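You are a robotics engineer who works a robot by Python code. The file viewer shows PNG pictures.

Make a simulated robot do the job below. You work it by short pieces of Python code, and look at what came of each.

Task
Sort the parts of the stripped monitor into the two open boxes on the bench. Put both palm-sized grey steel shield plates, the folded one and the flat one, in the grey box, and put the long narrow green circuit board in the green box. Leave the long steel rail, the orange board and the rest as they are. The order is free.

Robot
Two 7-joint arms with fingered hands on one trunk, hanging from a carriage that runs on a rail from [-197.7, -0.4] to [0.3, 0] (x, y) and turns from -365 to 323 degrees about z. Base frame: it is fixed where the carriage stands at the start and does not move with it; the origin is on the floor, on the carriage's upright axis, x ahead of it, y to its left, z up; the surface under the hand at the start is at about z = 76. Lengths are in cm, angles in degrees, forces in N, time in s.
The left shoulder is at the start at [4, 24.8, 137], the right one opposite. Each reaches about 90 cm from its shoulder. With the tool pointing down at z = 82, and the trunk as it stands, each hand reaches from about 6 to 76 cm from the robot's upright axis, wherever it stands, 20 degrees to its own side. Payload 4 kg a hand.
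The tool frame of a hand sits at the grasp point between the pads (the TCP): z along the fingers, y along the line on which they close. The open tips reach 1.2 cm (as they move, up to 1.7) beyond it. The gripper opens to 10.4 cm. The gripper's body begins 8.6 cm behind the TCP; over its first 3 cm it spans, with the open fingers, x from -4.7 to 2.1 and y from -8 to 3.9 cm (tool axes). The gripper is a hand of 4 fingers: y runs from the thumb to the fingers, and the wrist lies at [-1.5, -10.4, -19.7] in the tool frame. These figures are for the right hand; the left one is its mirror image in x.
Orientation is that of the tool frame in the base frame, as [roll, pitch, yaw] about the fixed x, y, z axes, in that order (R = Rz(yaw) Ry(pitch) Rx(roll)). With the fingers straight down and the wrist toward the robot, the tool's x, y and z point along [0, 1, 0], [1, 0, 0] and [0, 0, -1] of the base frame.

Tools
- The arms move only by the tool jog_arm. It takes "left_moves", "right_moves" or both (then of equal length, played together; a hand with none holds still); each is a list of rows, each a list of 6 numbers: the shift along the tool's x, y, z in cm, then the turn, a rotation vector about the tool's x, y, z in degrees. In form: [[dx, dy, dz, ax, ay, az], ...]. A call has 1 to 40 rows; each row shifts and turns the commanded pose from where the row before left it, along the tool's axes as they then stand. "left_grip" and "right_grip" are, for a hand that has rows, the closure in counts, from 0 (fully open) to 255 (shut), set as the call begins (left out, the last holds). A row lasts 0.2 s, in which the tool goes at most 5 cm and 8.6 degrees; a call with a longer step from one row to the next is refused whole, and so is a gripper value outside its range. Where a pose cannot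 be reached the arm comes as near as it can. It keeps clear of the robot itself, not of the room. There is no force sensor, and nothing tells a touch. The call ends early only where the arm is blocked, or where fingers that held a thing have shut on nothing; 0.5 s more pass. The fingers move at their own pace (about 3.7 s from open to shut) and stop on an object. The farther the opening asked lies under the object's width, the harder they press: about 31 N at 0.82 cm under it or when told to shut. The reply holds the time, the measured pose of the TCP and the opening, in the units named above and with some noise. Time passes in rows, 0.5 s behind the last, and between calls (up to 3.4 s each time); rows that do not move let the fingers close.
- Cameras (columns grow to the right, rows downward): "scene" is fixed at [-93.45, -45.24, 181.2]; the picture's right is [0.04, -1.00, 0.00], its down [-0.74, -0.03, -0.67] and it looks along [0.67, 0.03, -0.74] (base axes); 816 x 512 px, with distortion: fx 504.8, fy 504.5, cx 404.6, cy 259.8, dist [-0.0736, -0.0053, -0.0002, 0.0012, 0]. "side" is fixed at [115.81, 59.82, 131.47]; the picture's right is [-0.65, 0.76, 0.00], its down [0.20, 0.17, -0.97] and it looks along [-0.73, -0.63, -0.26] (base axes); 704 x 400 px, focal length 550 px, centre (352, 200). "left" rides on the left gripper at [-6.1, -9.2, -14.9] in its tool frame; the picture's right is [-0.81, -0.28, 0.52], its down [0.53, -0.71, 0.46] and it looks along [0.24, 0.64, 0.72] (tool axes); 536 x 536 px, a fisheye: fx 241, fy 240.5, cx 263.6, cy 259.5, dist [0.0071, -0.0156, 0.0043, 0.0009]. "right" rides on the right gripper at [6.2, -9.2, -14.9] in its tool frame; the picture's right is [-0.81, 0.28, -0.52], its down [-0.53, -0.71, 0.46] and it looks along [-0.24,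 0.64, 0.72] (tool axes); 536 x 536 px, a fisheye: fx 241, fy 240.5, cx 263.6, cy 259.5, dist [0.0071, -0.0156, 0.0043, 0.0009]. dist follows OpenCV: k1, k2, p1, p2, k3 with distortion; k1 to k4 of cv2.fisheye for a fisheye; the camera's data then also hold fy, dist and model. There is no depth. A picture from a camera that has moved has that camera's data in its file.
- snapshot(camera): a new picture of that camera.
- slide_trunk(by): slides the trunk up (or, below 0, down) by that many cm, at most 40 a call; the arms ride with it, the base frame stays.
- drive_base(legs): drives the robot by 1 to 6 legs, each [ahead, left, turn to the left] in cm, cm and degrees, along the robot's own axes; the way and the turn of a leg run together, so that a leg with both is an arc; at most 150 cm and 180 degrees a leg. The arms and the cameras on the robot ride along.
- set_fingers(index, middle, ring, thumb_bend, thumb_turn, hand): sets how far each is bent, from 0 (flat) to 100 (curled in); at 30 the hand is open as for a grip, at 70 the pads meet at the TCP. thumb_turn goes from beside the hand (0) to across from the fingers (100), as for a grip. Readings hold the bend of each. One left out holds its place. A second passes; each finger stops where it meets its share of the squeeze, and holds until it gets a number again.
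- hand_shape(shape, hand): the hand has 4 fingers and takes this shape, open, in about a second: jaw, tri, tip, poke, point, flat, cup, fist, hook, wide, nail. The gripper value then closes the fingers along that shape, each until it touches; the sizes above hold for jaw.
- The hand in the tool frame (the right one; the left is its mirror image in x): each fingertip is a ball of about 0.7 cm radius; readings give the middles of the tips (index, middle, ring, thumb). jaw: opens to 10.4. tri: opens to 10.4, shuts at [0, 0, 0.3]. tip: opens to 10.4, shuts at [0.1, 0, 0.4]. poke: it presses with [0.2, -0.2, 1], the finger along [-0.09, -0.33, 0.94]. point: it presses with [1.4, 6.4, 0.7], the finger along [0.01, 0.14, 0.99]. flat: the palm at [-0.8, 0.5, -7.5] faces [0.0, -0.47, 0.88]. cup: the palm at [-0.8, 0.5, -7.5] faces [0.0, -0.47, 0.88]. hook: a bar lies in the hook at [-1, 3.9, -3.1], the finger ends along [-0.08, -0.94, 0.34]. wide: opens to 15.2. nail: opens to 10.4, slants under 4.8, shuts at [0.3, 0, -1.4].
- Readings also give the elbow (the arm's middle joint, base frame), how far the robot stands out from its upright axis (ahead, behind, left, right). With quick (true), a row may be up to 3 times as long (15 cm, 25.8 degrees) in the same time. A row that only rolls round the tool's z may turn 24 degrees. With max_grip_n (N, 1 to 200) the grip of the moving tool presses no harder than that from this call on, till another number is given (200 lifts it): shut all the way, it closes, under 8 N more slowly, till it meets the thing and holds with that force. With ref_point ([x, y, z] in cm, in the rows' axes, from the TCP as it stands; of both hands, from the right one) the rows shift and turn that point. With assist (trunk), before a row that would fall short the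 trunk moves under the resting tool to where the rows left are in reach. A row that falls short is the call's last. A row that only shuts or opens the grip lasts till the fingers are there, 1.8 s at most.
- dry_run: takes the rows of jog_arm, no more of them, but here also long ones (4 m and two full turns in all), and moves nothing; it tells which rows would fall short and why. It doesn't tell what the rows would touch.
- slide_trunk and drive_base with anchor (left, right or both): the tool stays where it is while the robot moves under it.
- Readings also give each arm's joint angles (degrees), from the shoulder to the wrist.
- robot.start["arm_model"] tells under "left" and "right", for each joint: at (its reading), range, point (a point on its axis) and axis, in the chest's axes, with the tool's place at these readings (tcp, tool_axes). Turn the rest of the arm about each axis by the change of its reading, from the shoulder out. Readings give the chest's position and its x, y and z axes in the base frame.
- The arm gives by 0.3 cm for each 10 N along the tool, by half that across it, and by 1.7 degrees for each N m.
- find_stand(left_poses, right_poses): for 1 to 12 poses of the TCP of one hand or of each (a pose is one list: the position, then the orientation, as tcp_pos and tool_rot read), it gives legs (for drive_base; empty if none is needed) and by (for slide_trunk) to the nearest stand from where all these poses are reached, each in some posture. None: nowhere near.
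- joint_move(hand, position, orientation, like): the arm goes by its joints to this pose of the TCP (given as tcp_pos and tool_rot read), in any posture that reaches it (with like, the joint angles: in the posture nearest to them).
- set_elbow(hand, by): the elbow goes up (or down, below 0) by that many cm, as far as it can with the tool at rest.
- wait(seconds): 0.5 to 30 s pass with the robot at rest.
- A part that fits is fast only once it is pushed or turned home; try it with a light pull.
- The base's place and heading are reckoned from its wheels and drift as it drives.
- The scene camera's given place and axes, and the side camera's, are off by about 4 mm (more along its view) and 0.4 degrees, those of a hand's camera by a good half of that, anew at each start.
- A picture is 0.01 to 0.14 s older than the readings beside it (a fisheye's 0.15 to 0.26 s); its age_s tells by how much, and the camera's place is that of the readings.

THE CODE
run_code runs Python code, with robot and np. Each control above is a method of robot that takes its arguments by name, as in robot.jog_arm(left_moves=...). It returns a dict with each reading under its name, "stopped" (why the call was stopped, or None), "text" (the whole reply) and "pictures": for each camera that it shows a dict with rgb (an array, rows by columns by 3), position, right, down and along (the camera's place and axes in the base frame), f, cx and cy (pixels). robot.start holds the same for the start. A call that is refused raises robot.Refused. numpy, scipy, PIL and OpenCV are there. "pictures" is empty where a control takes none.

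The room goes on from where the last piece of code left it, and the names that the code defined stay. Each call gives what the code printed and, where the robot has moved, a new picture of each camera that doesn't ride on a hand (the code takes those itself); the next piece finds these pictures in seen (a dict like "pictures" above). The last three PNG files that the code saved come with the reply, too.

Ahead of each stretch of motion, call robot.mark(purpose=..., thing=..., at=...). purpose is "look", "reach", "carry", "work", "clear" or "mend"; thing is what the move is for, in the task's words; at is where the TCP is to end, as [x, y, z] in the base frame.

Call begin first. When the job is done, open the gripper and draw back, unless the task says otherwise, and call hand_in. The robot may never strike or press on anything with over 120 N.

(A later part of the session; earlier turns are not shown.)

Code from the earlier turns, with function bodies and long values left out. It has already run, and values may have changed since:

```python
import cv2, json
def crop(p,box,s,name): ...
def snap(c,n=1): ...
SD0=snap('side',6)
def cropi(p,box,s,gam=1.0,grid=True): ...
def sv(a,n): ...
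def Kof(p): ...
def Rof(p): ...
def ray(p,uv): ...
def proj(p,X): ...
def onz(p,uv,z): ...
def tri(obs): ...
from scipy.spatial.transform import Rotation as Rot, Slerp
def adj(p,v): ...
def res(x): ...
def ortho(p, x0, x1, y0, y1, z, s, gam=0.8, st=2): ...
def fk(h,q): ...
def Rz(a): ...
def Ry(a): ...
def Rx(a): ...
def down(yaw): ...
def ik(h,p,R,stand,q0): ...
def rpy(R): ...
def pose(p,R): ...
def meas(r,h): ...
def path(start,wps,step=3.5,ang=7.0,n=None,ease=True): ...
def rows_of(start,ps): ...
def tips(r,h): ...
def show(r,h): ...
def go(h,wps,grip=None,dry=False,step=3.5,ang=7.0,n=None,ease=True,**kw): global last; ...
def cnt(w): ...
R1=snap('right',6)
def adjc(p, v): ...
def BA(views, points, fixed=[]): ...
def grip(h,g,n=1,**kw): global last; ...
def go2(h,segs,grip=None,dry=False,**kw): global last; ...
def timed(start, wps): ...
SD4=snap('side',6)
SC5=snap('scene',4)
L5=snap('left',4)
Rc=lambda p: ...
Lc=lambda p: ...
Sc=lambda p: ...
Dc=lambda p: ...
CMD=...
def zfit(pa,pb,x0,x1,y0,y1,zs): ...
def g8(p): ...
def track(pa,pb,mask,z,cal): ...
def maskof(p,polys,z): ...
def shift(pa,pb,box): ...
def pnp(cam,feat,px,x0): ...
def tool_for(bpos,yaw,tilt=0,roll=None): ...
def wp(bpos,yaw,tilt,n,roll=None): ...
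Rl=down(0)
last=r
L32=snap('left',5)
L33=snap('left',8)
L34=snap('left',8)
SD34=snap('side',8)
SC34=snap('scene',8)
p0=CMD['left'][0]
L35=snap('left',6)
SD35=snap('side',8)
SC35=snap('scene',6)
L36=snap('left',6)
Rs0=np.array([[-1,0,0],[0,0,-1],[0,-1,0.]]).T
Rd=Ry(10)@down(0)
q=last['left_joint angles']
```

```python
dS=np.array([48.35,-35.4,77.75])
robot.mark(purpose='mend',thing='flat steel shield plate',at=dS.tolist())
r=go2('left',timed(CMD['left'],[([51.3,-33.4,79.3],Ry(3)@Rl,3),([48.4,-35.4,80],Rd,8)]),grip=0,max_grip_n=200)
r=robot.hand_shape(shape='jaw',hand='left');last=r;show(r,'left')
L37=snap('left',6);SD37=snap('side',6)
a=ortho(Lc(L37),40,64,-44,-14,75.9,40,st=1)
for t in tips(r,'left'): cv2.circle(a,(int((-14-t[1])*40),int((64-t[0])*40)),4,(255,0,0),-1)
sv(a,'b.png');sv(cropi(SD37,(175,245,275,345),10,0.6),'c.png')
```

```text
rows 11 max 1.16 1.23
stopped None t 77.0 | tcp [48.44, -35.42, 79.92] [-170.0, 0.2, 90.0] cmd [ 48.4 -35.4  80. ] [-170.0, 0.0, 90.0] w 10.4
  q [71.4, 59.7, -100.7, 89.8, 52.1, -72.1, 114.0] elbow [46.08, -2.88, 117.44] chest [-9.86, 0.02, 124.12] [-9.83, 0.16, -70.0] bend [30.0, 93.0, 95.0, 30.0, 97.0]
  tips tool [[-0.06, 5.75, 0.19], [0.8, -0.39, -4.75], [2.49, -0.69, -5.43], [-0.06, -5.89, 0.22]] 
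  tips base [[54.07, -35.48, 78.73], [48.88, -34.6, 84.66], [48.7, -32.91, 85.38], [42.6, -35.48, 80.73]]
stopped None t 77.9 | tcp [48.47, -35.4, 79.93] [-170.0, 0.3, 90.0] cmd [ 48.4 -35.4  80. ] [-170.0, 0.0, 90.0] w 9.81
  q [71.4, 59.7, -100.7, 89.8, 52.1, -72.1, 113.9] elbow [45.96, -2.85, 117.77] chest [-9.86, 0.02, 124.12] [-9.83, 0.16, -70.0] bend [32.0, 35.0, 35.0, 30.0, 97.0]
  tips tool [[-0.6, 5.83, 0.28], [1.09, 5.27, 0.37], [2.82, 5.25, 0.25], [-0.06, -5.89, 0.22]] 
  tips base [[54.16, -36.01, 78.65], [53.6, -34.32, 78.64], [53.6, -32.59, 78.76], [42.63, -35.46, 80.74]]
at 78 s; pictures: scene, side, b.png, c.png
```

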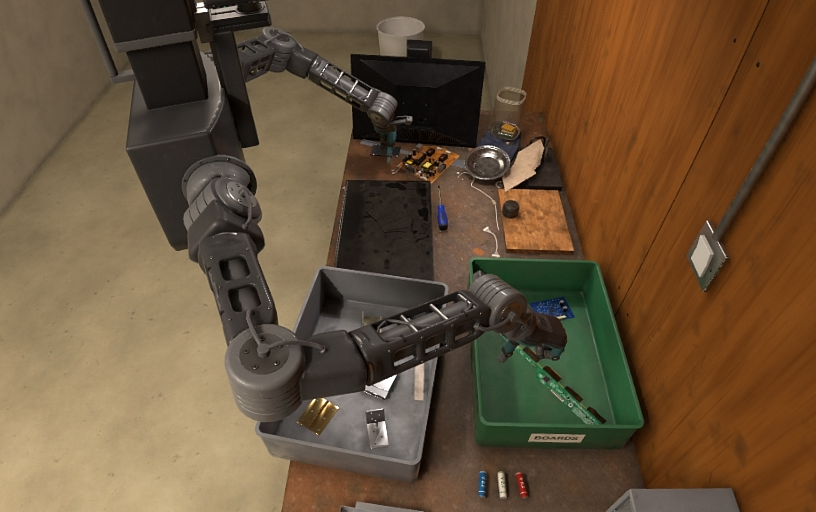

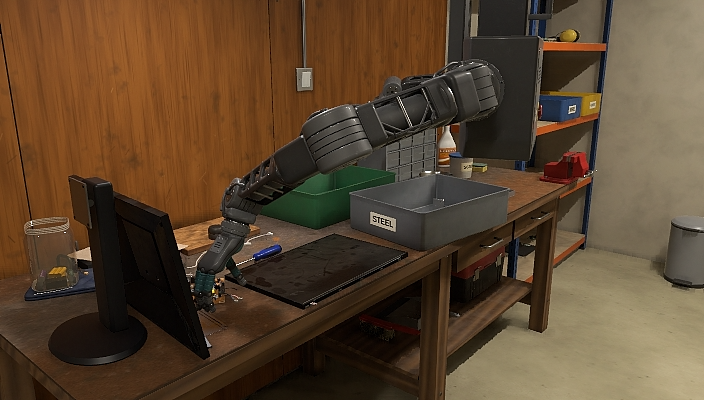

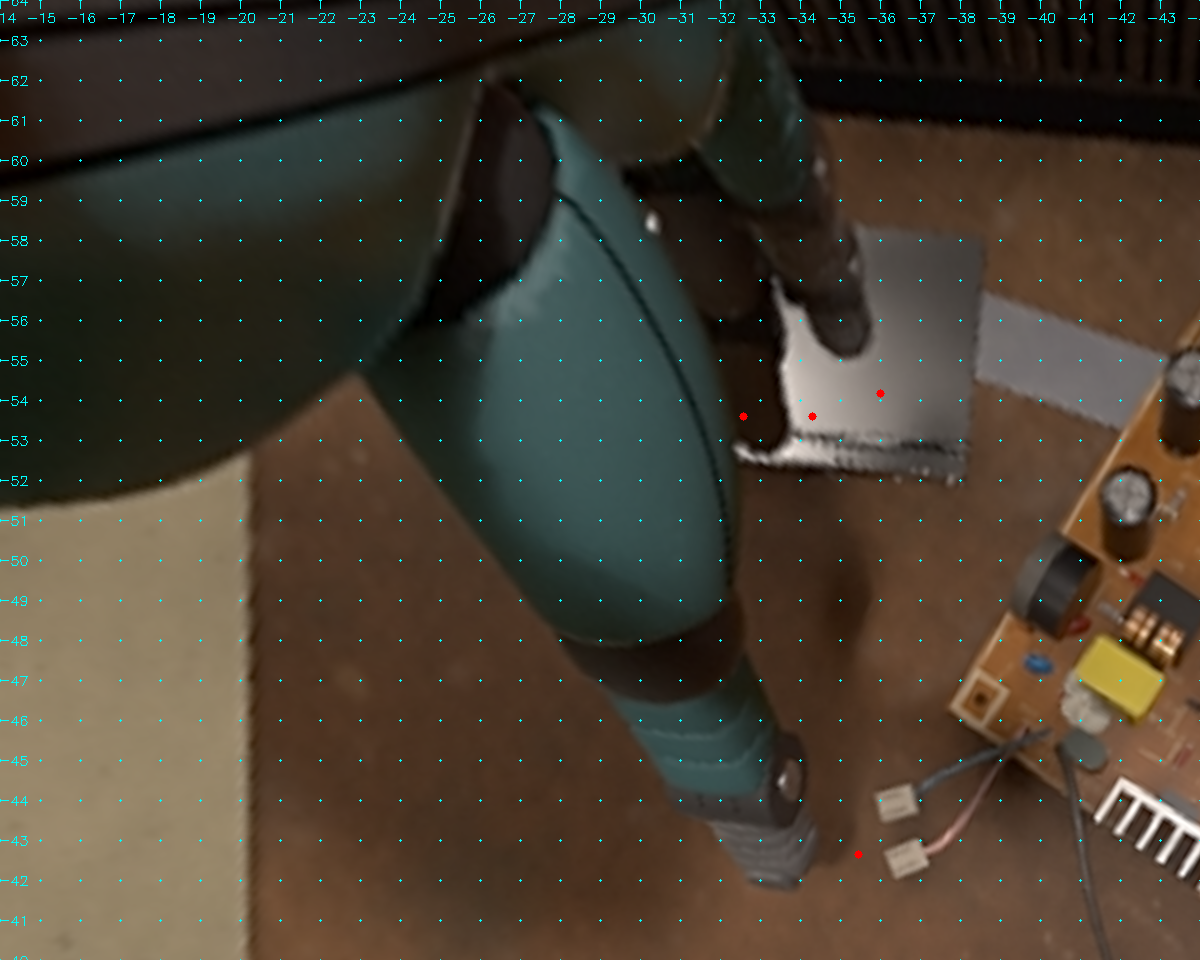

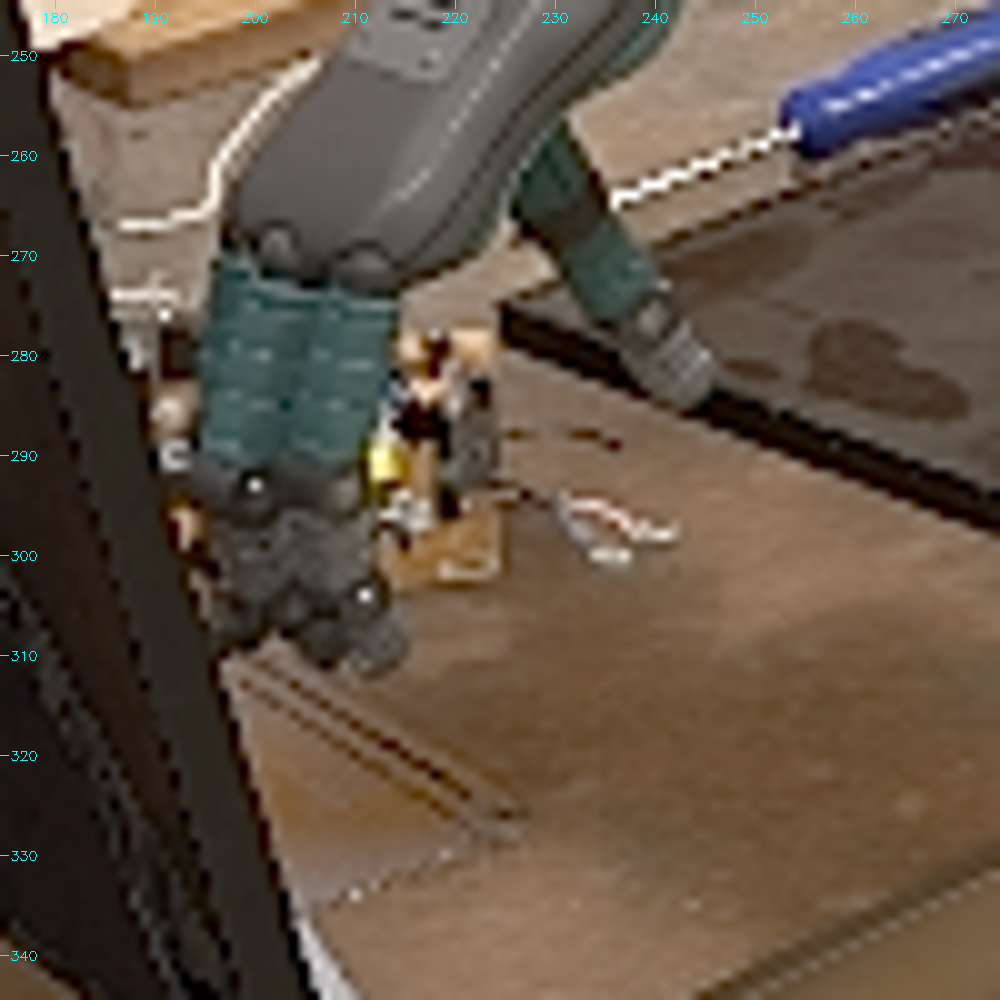

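```python
r=go2('left',timed(CMD['left'],[(dS,Rd,4)]))
L38=snap('left',4)
robot.mark(purpose='work',thing='flat steel shield plate',at=[45.2,-23.4,77.7])
r=go2('left',timed(CMD['left'],[(dS+[-2.5,4,-.05],Rz(2)@Rd,7)]))
L39=snap('left',6);SD39=snap('side',6);SC39=snap('scene',6)
a=ortho(Lc(L39),40,64,-44,-14,75.85,40,st=1)
for t in tips(r,'left'): cv2.circle(a,(int((-14-t[1])*40),int((64-t[0])*40)),4,(255,0,0),-1)
sv(a,'b.png');sv(np.vstack([cropi(SD39,(180,280,280,355),10,0.6),cropi(SC39,(335,130,435,175),10,0.6)]),'c.png')
sv(np.hstack([cropi(c,(215,200,340,320),6,0.65) for c in (L38,L39)]),'a.png')
```

```text
rows 4 max 0.77 0.0
stopped None t 79.2 | tcp [48.57, -35.43, 78.15] [-170.7, 0.3, 90.1] cmd [ 48.35 -35.4   77.75] [-170.0, 0.0, 90.0] w 9.97
  q [69.5, 58.0, -100.9, 87.6, 50.4, -70.8, 115.2] elbow [45.33, -3.76, 116.46] chest [-9.82, -0.0, 124.14] [-9.83, 0.16, -70.0] bend [32.0, 32.0, 30.0, 30.0, 97.0]
  tips tool [[-0.6, 5.83, 0.28], [1.12, 5.58, 0.39], [2.81, 5.98, 0.01], [-0.06, -5.89, 0.22]] 
  tips base [[54.28, -36.03, 76.93], [54.01, -34.31, 76.86], [54.46, -32.61, 77.16], [42.72, -35.5, 78.89]]
rows 7 max 1.0 0.43
stopped None t 81.1 | tcp [46.33, -31.57, 78.27] [-171.3, 0.4, 91.7] cmd [ 45.85 -31.4   77.7 ] [-170.0, 0.0, 92.0] w 9.63
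  q [67.6, 63.1, -101.0, 97.6, 46.8, -73.6, 121.8] elbow [45.95, -0.63, 116.54] chest [-9.8, -0.15, 124.01] [-9.83, 0.16, -70.0] bend [32.0, 30.0, 30.0, 30.0, 97.0]
  tips tool [[-0.58, 5.78, 0.18], [1.11, 6.04, 0.38], [2.81, 5.98, 0.01], [-0.06, -5.89, 0.22]] 
  tips base [[52.03, -31.99, 77.22], [52.21, -30.29, 76.97], [52.15, -28.59, 77.34], [40.48, -31.8, 78.94]]
at 82 s; pictures: scene, side, b.png, c.png, a.png
```

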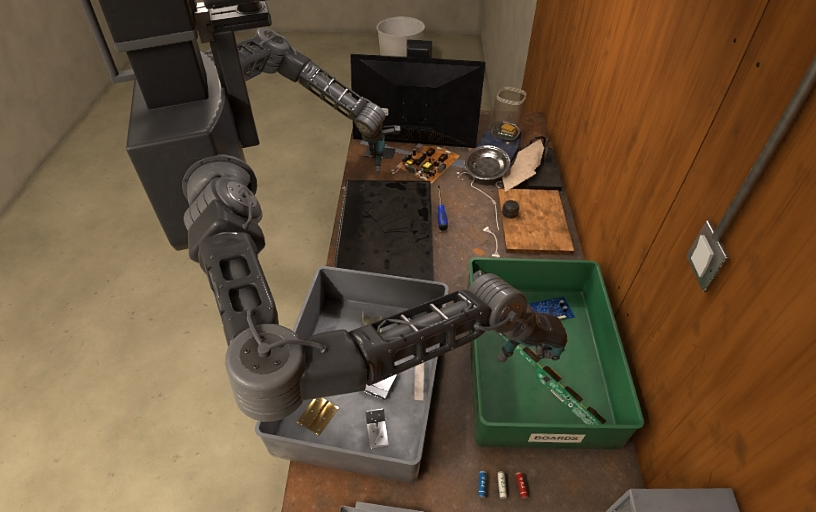

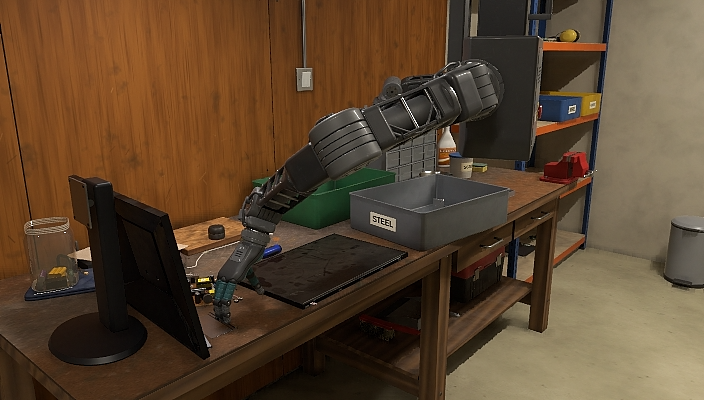

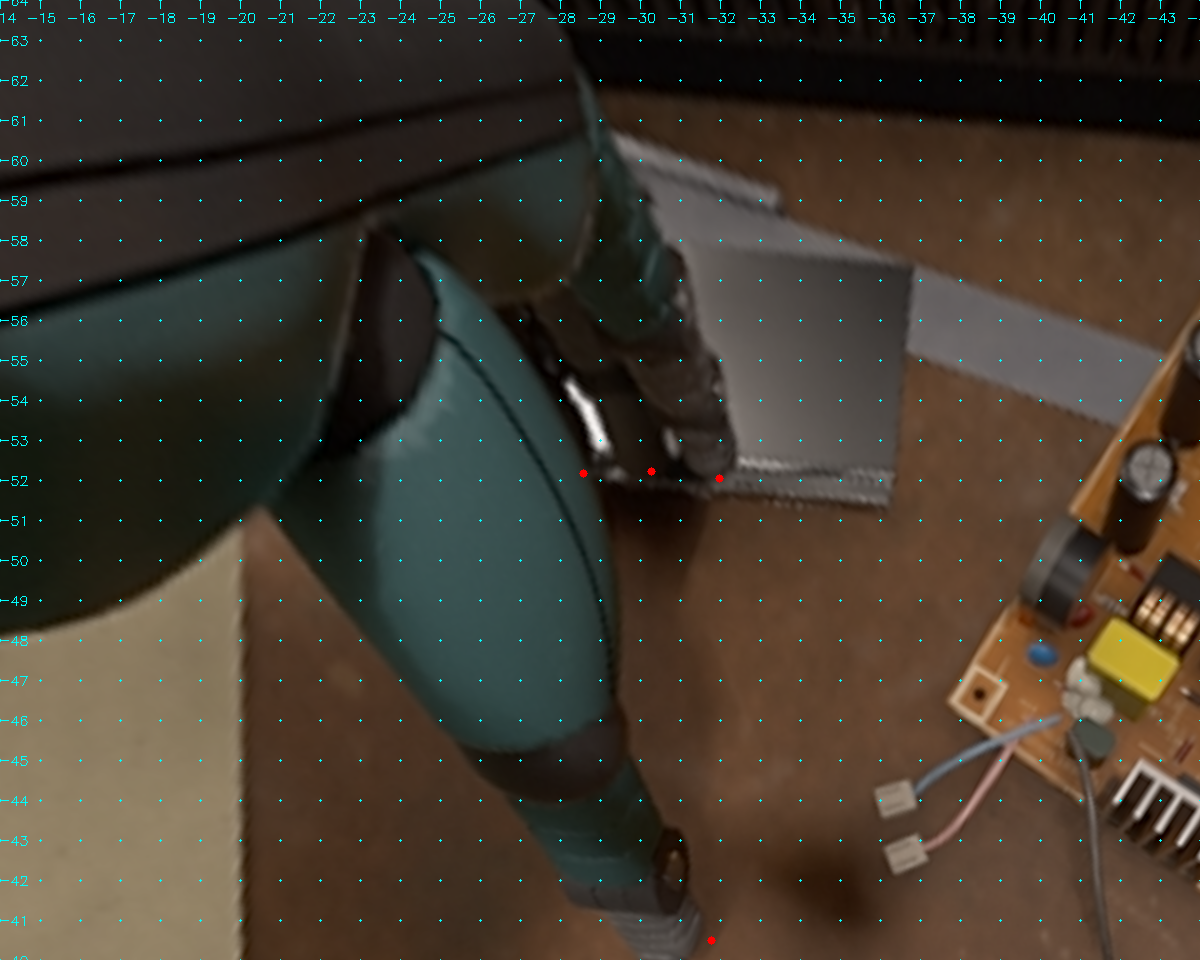

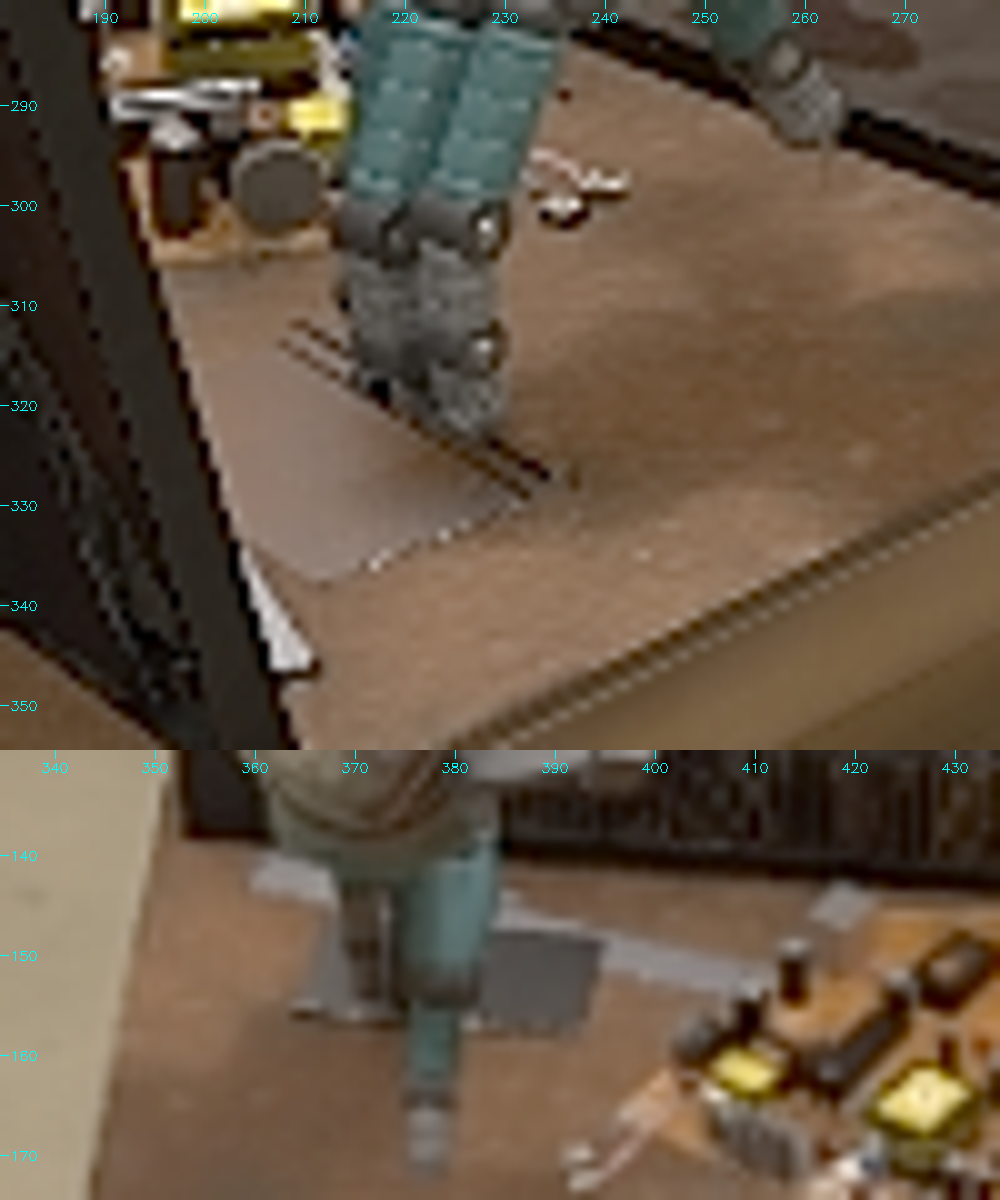

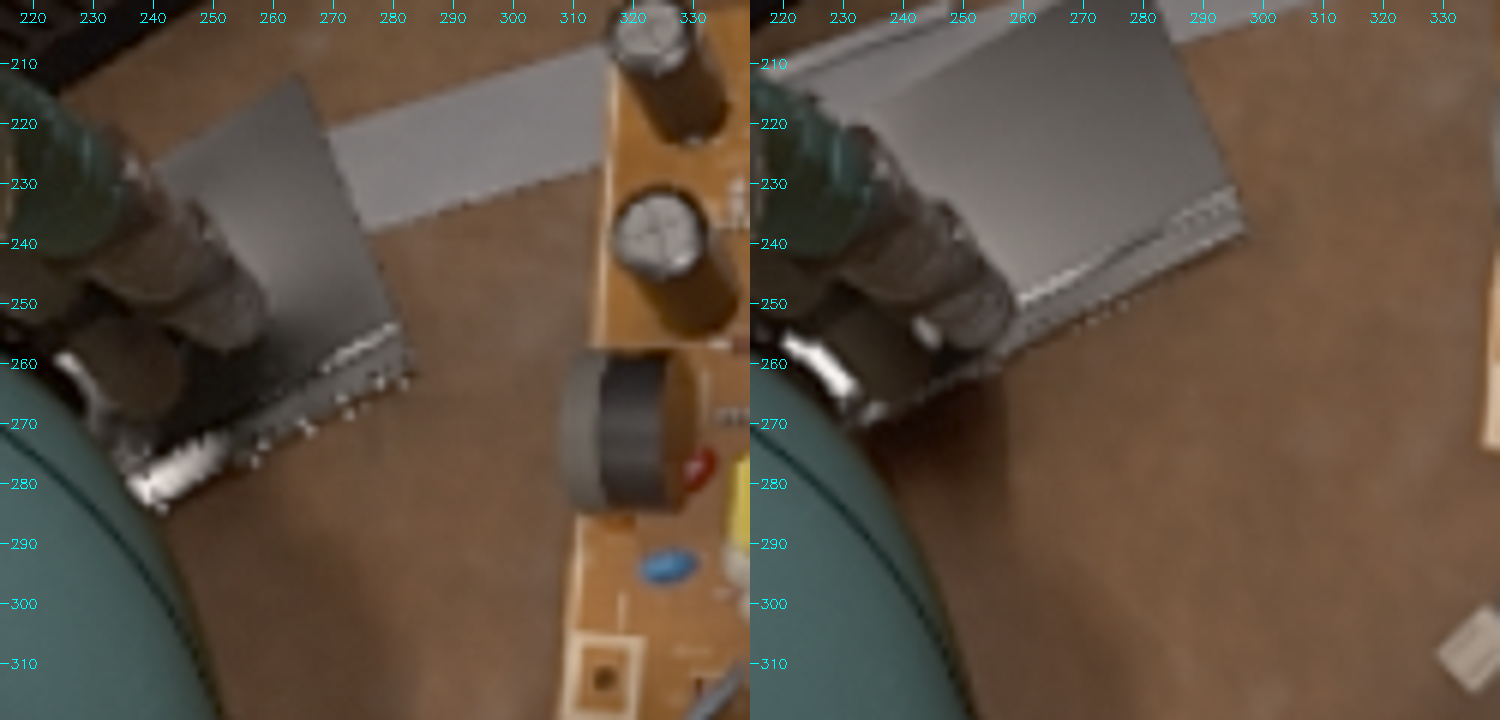

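```python
pS=np.array([54.25,-37.85,75.35]);Rpu=down(-5)
robot.mark(purpose='mend',thing='flat steel shield plate',at=pS.tolist())
r=go2('left',timed(CMD['left'],[([46.1,-31.6,79.3],Rd,2),([48.5,-33.8,80.5],Ry(4)@down(-2),3)]))
r=robot.hand_shape(shape='nail',hand='left');last=r
L40=snap('left',4)
r=go2('left',timed(CMD['left'],[([51,-35.6,80.2],down(-4),8),([54.25,-37.85,77.3],Rpu,7)]),grip=cnt(2.8))
L41=snap('left',6);SD41=snap('side',6)
a=ortho(Lc(L41),40,64,-44,-14,75.85,40,st=1)
for t in tips(r,'left')[[0,3]]: cv2.circle(a,(int((-14-t[1])*40),int((64-t[0])*40)),4,(255,0,0),-1)
sv(a,'b.png');sv(cropi(SD41,(180,270,280,355),10,0.6),'c.png')
```

```text
rows 5 max 1.58 2.75
stopped None t 83.4 | tcp [48.64, -33.77, 80.39] [-176.0, -0.1, 88.1] cmd [ 48.5 -33.8  80.5] [-176.0, 0.14, 88.0] w 10.1
  q [71.5, 61.7, -102.4, 95.5, 44.5, -75.4, 117.8] elbow [45.9, -1.69, 117.7] chest [-9.87, 0.02, 123.91] [-9.83, 0.16, -70.0] bend [32.0, 30.0, 30.0, 30.0, 97.0]
  tips tool [[-0.58, 5.78, 0.18], [1.16, 5.82, 0.41], [2.81, 5.98, 0.01], [-0.06, -5.89, 0.22]] 
  tips base [[54.37, -34.54, 79.81], [54.45, -32.8, 79.58], [54.69, -31.16, 79.97], [42.75, -33.63, 80.58]]
rows 15 max 0.94 0.78
stopped None t 87.7 | tcp [54.24, -37.73, 77.23] [-179.9, -0.1, 85.3] cmd [ 54.25 -37.85  77.3 ] [180.0, 0.0, 85.0] w 2.81
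  q [68.5, 53.8, -101.7, 77.5, 42.1, -67.0, 111.1] elbow [44.57, -5.29, 115.81] chest [-9.88, 0.03, 123.91] [-9.83, 0.16, -70.0] bend [71.0, 93.0, 95.0, 50.0, 100.0]
  tips tool [[-0.17, 2.15, -1.37], [0.89, -0.25, -4.72], [2.52, -0.65, -5.51], [-0.16, -2.28, -1.51]] 
  tips base [[56.37, -38.08, 78.6], [54.07, -36.83, 81.95], [53.81, -35.18, 82.75], [51.96, -37.71, 78.74]]
at 88 s; pictures: scene, side, b.png, c.png
```

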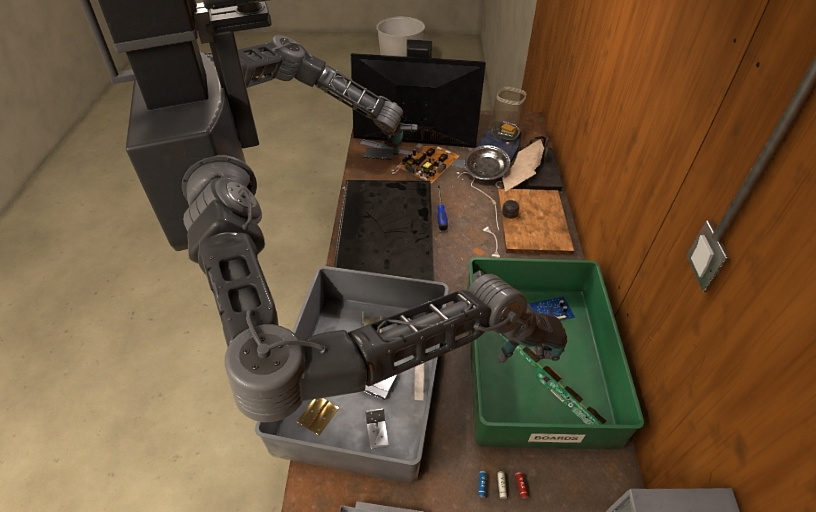

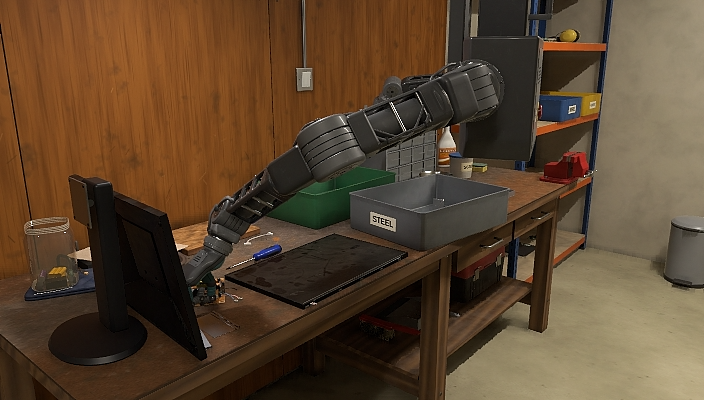

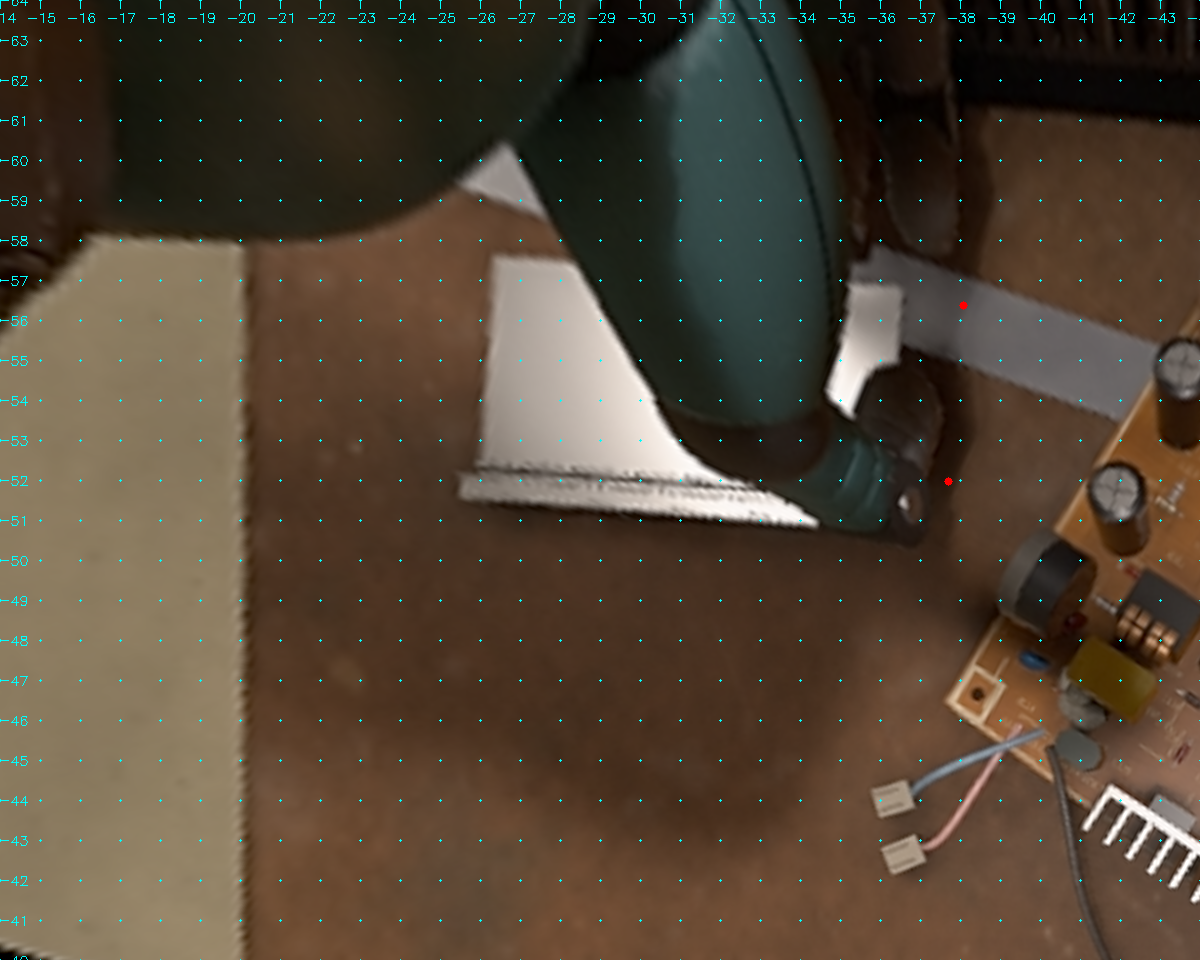

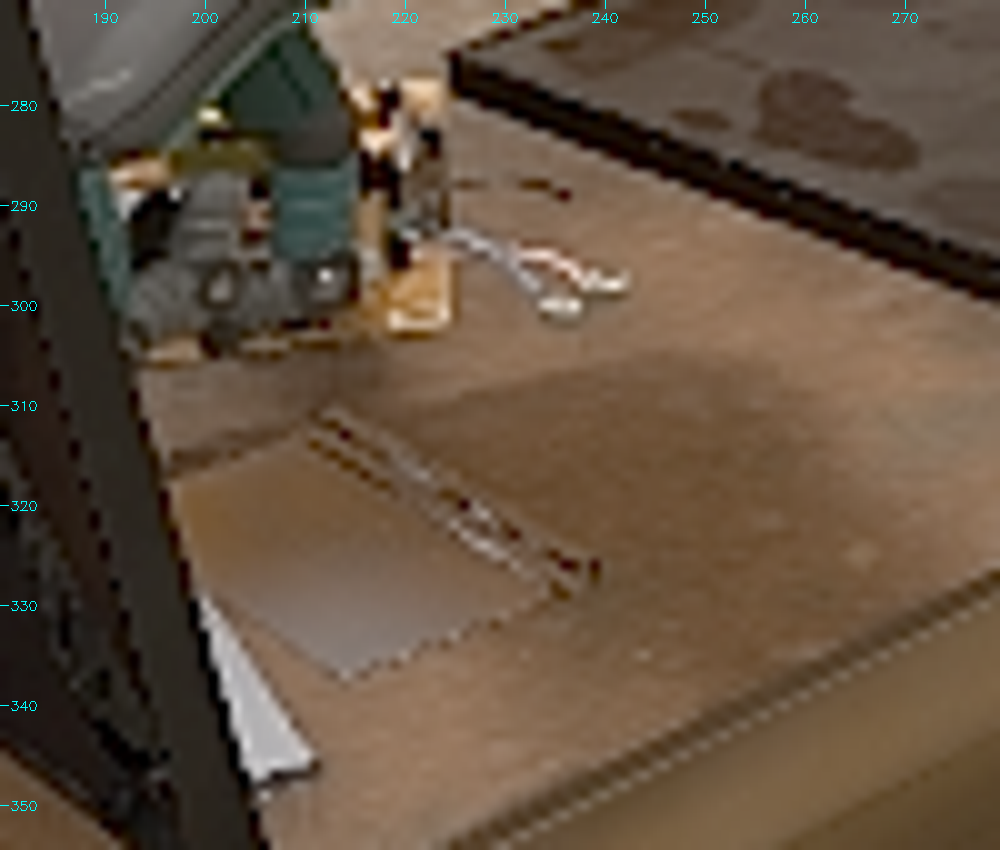

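```python
r=go2('left',timed(CMD['left'],[([53.95,-37.75,75.45],Rpu,4)]))
robot.mark(purpose='work',thing='flat steel shield plate',at=[53.7,-26.8,75.4])
r=go2('left',timed(CMD['left'],[([53.8,-30.8,75.38],down(0),8)]))
L42=snap('left',6);SD42=snap('side',6);SC42=snap('scene',6)
a=ortho(Lc(L42),40,64,-40,-10,75.85,40,st=1)
for t in tips(r,'left')[[0,3]]: cv2.circle(a,(int((-10-t[1])*40),int((64-t[0])*40)),4,(255,0,0),-1)
sv(a,'b.png');sv(np.vstack([cropi(SD42,(185,285,285,365),10,0.6),cropi(SC42,(325,130,425,175),10,0.6)]),'c.png')
```

```text
rows 4 max 0.65 0.0
stopped None t 88.7 | tcp [54.06, -37.63, 75.36] [-179.9, -0.1, 85.2] cmd [ 53.95 -37.75  75.45] [180.0, 0.0, 85.0] w 2.89
  q [67.6, 52.1, -103.6, 75.2, 41.9, -64.9, 112.9] elbow [43.76, -5.67, 114.99] chest [-9.89, -0.1, 123.95] [-9.83, 0.16, -70.0] bend [71.0, 93.0, 95.0, 50.0, 100.0]
  tips tool [[-0.25, 2.26, -1.48], [0.89, -0.25, -4.72], [2.52, -0.65, -5.51], [-0.16, -2.28, -1.51]] 
  tips base [[56.29, -38.07, 76.84], [53.89, -36.73, 80.08], [53.63, -35.07, 80.88], [51.78, -37.6, 76.87]]
rows 8 max 1.28 0.92
stopped None t 90.8 | tcp [53.8, -30.92, 75.42] [-179.7, -0.1, 89.7] cmd [ 53.8  -30.8   75.38] [-180.0, 0.0, 90.0] w 2.89
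  q [65.3, 62.0, -103.1, 87.7, 38.6, -68.4, 119.7] elbow [45.99, -0.7, 116.1] chest [-9.87, -0.13, 123.96] [-9.83, 0.16, -70.0] bend [71.0, 93.0, 95.0, 50.0, 100.0]
  tips tool [[-0.18, 2.07, -1.35], [0.89, -0.25, -4.72], [2.52, -0.65, -5.51], [-0.16, -2.28, -1.51]] 
  tips base [[55.88, -31.11, 76.76], [53.58, -30.04, 80.14], [53.19, -28.41, 80.94], [51.53, -31.07, 76.94]]
at 91 s; pictures: scene, side, b.png, c.png
```

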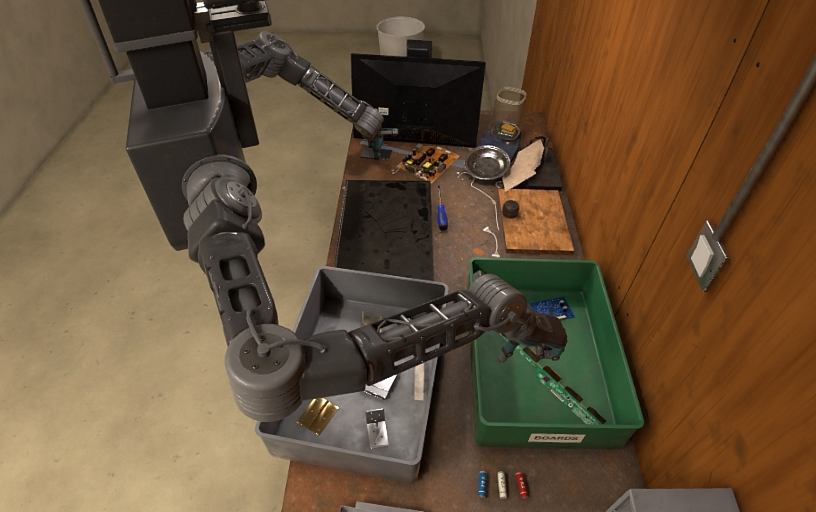

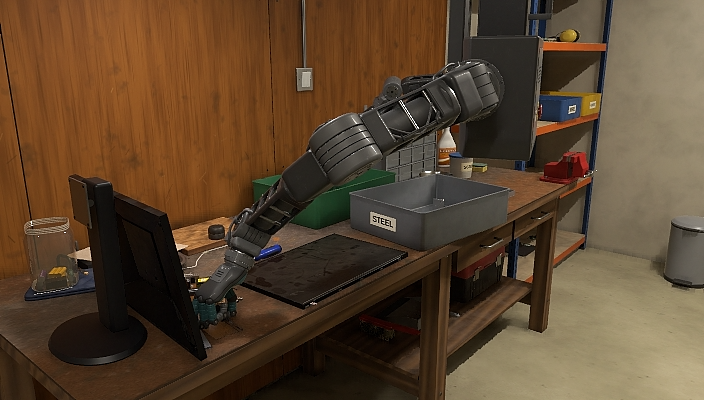

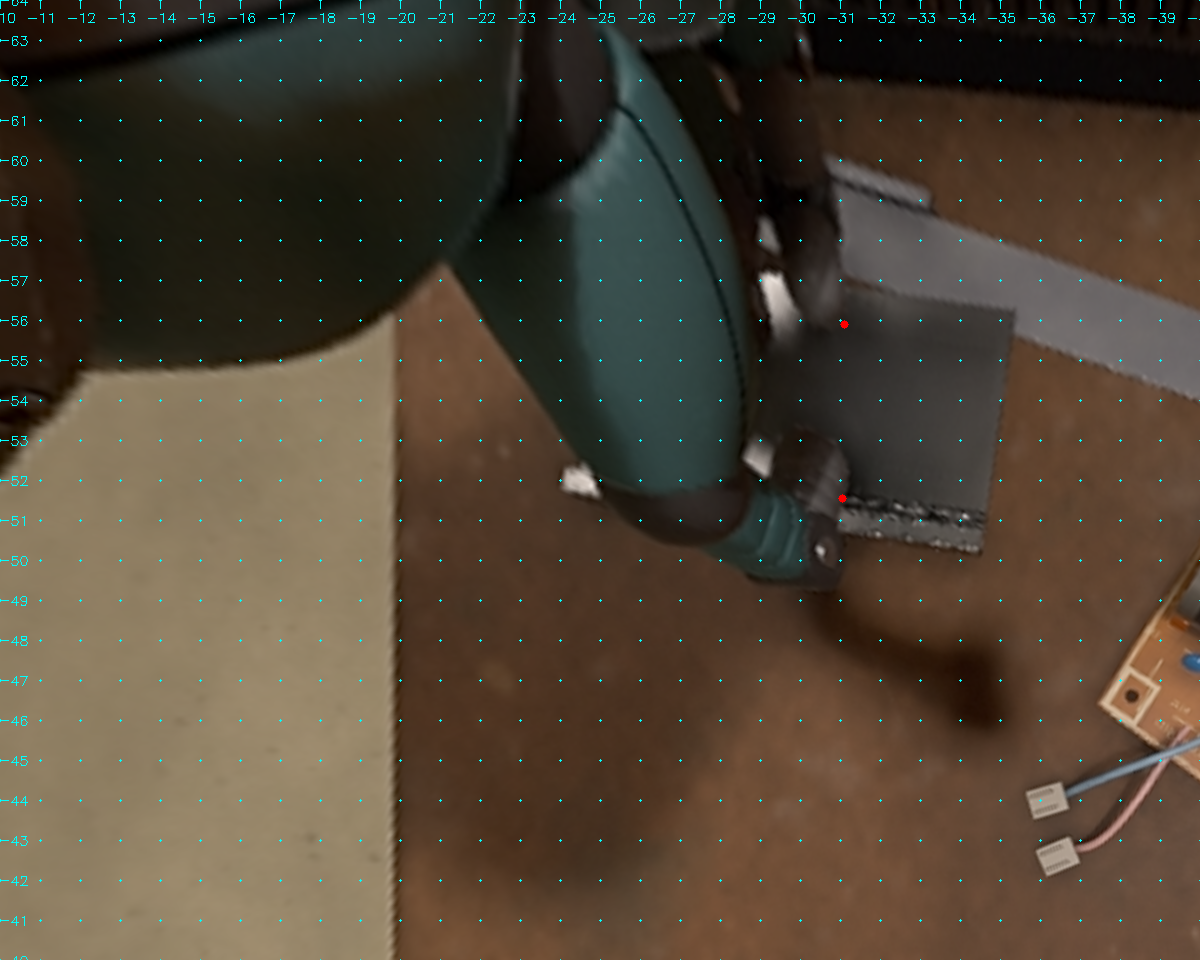

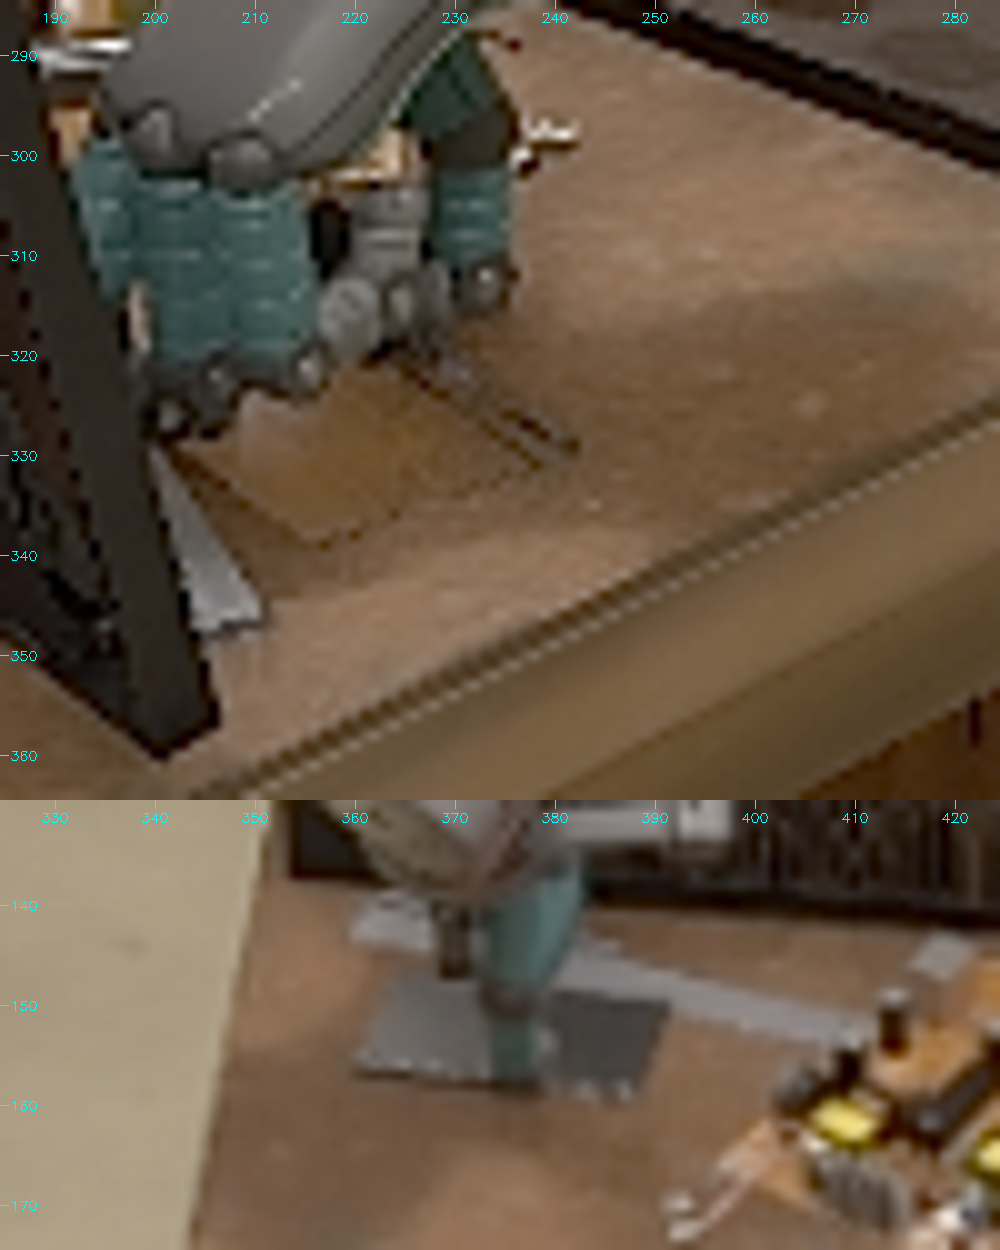

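```python
sv(np.hstack([cropi(c,(90,170,230,370),5,0.55) for c in (SD0,SD42)]),'a.png')
sv(np.vstack([cropi(c,(335,45,515,190),4.5,0.6) for c in (SC5,SC42)]),'b.png')
for n,c in [('SD37',SD37),('SD39',SD39),('SD41',SD41),('SD42',SD42)]:
    print(n,'foot',shift(SD4,c,(192,350,212,363)),'top',shift(SD4,c,(150,205,172,225)),'stand',shift(SD4,c,(60,170,100,200)))
sv(np.hstack([ortho(Lc(c),56,66,-48,-34,75.85,35,st=1) for c in (L39,L40,L41)]),'c.png')
```

```text
SD37 foot [ 0.02 -0.01] top [0.01 0.01] stand [0.02 0.02]
SD39 foot [ 0.02 -0.01] top [0.   0.01] stand [0.02 0.01]
SD41 foot [-2.7   0.86] top [-1.1  -0.09] stand [-0.03 -0.12]
SD42 foot [-2.65  1.01] top [-1.08 -0.03] stand [-0.01 -0.11]
at 91 s; pictures: a.png, b.png, c.png
```

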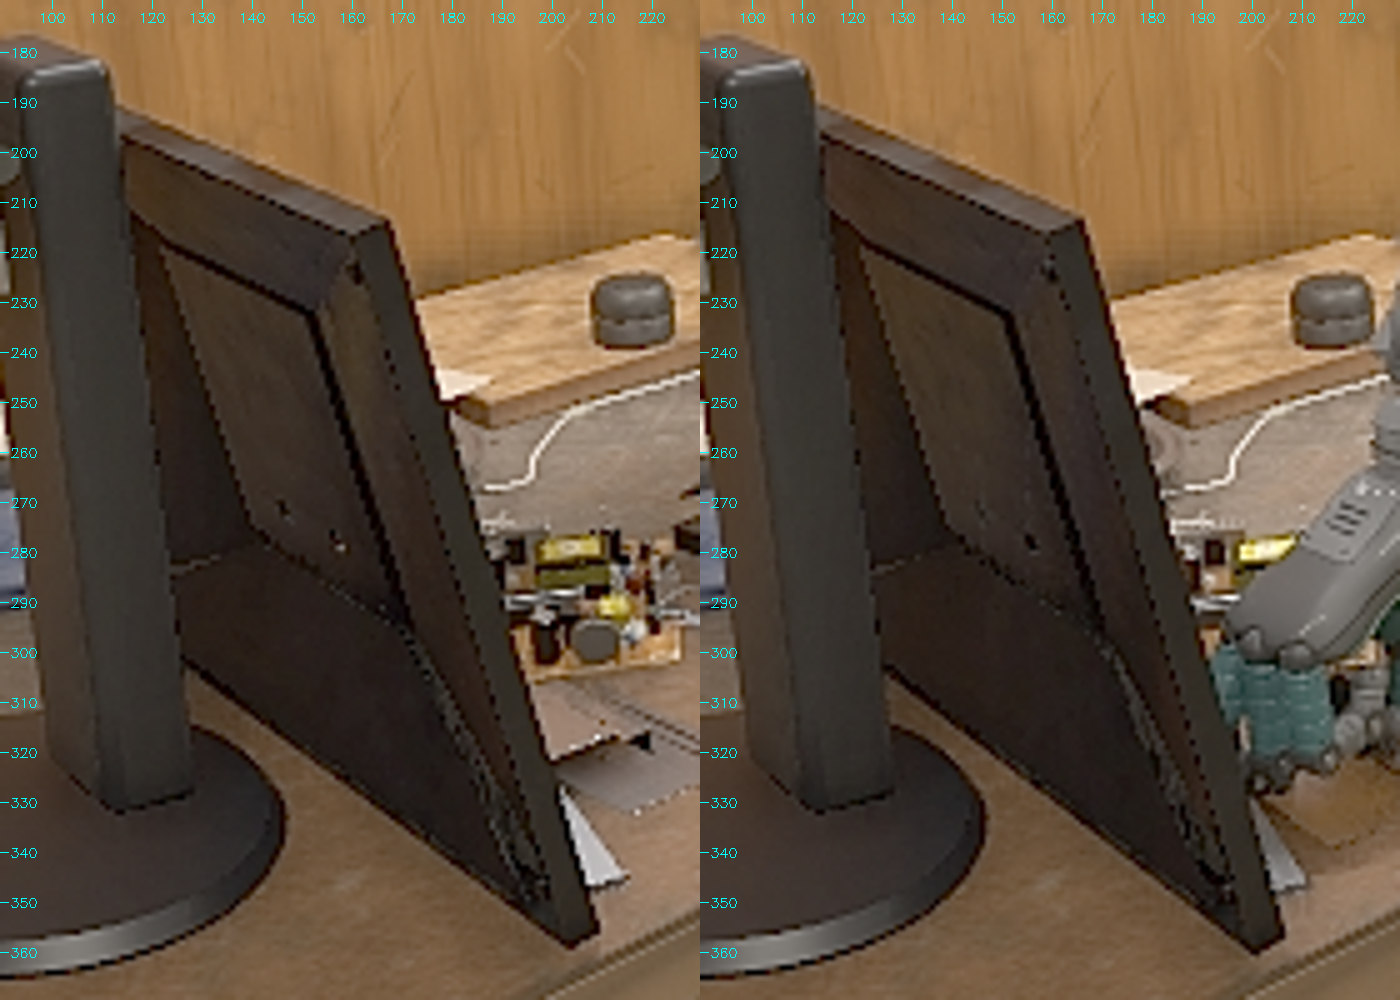

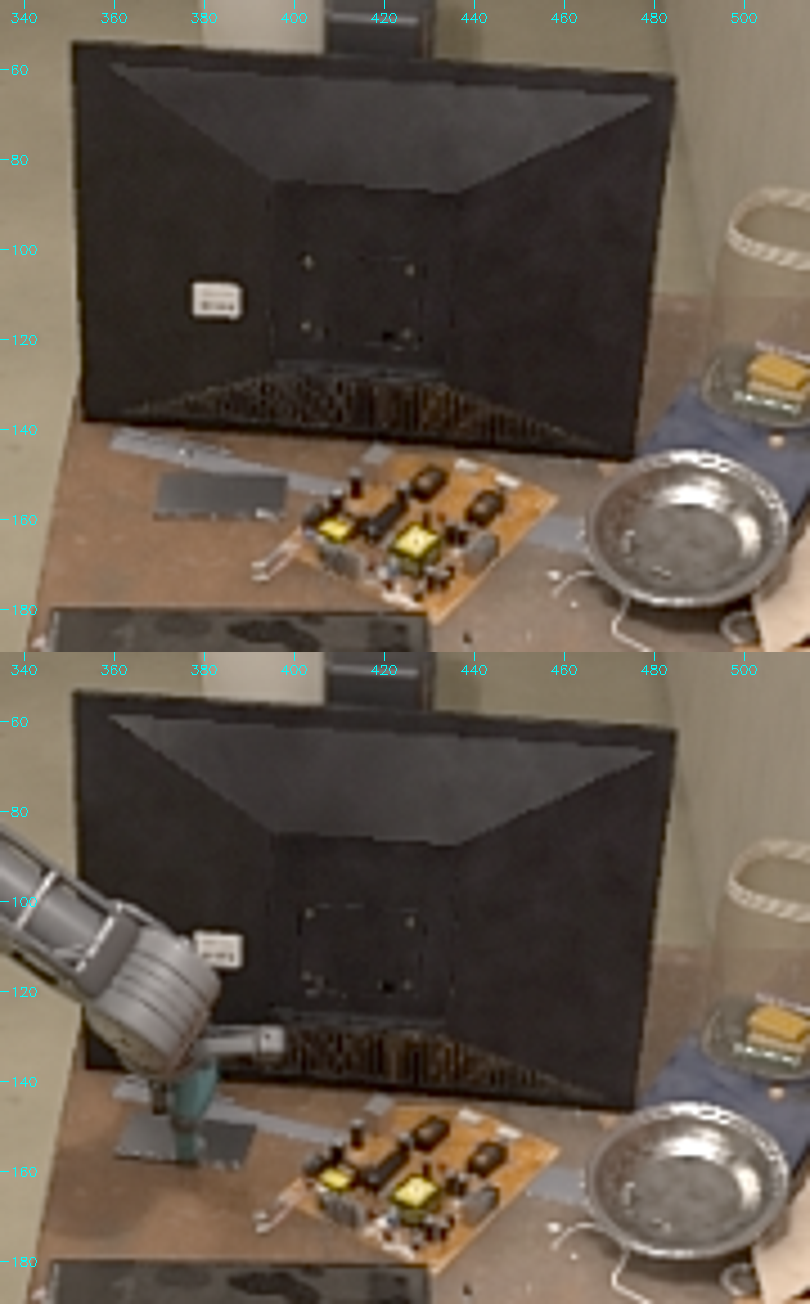

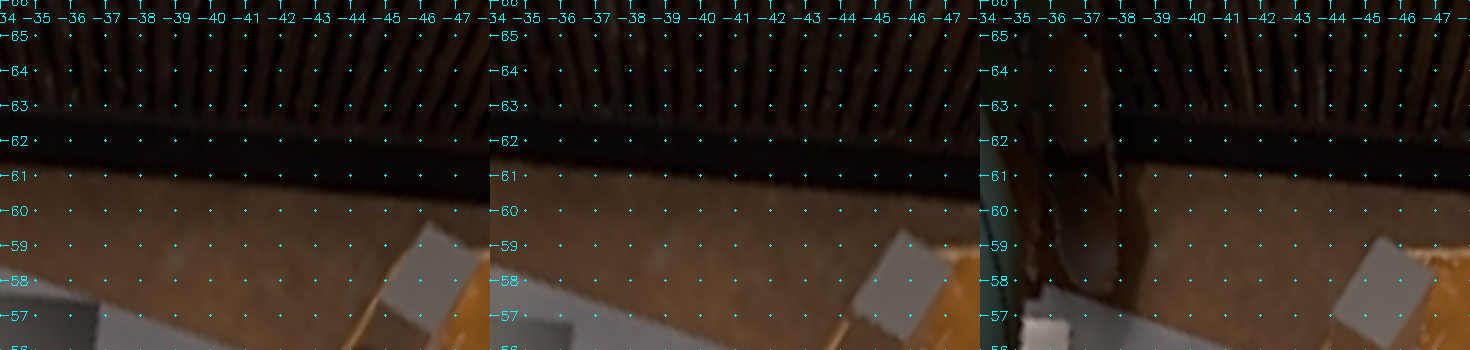

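```python
Rpu=Rz(-7)@Ry(-1.5)@down(0);pS=np.array([53.0,-36.05,74.98])
robot.mark(purpose='mend',thing='flat steel shield plate',at=pS.tolist())
r=go2('left',timed(CMD['left'],[([53.4,-31.6,76.3],down(-1),2),([53.0,-35.9,76.2],Rpu,4),(pS,Rpu,3)]))
L43=snap('left',6);SD43=snap('side',6)
print('cover',shift(SD42,SD43,(190,350,210,363)))
a=ortho(Lc(L43),44,64,-42,-18,75.9,45,st=1)
for t in tips(r,'left')[[0,3]]: cv2.circle(a,(int((-18-t[1])*45),int((64-t[0])*45)),4,(255,0,0),-1)
sv(a,'b.png');sv(cropi(SD43,(180,280,270,355),11,0.6),'c.png')
```

```text
rows 9 max 1.42 2.08
stopped None t 93.0 | tcp [53.11, -36.22, 75.45] [178.5, -0.1, 83.0] cmd [ 53.   -36.05  74.98] [178.5, 0.0, 83.0] w 2.94
  q [66.9, 54.8, -104.2, 80.9, 37.3, -65.7, 115.5] elbow [44.64, -4.16, 115.1] chest [-9.86, -0.11, 123.95] [-9.83, 0.16, -70.0] bend [71.0, 93.0, 95.0, 50.0, 100.0]
  tips tool [[-0.18, 2.07, -1.35], [0.89, -0.25, -4.72], [2.52, -0.65, -5.51], [-0.14, -2.22, -1.62]] 
  tips base [[55.11, -36.65, 76.85], [52.85, -35.3, 80.16], [52.63, -33.63, 80.95], [50.85, -36.09, 77.01]]
cover [0.01 0.01]
at 93 s; pictures: scene, side, b.png, c.png
```

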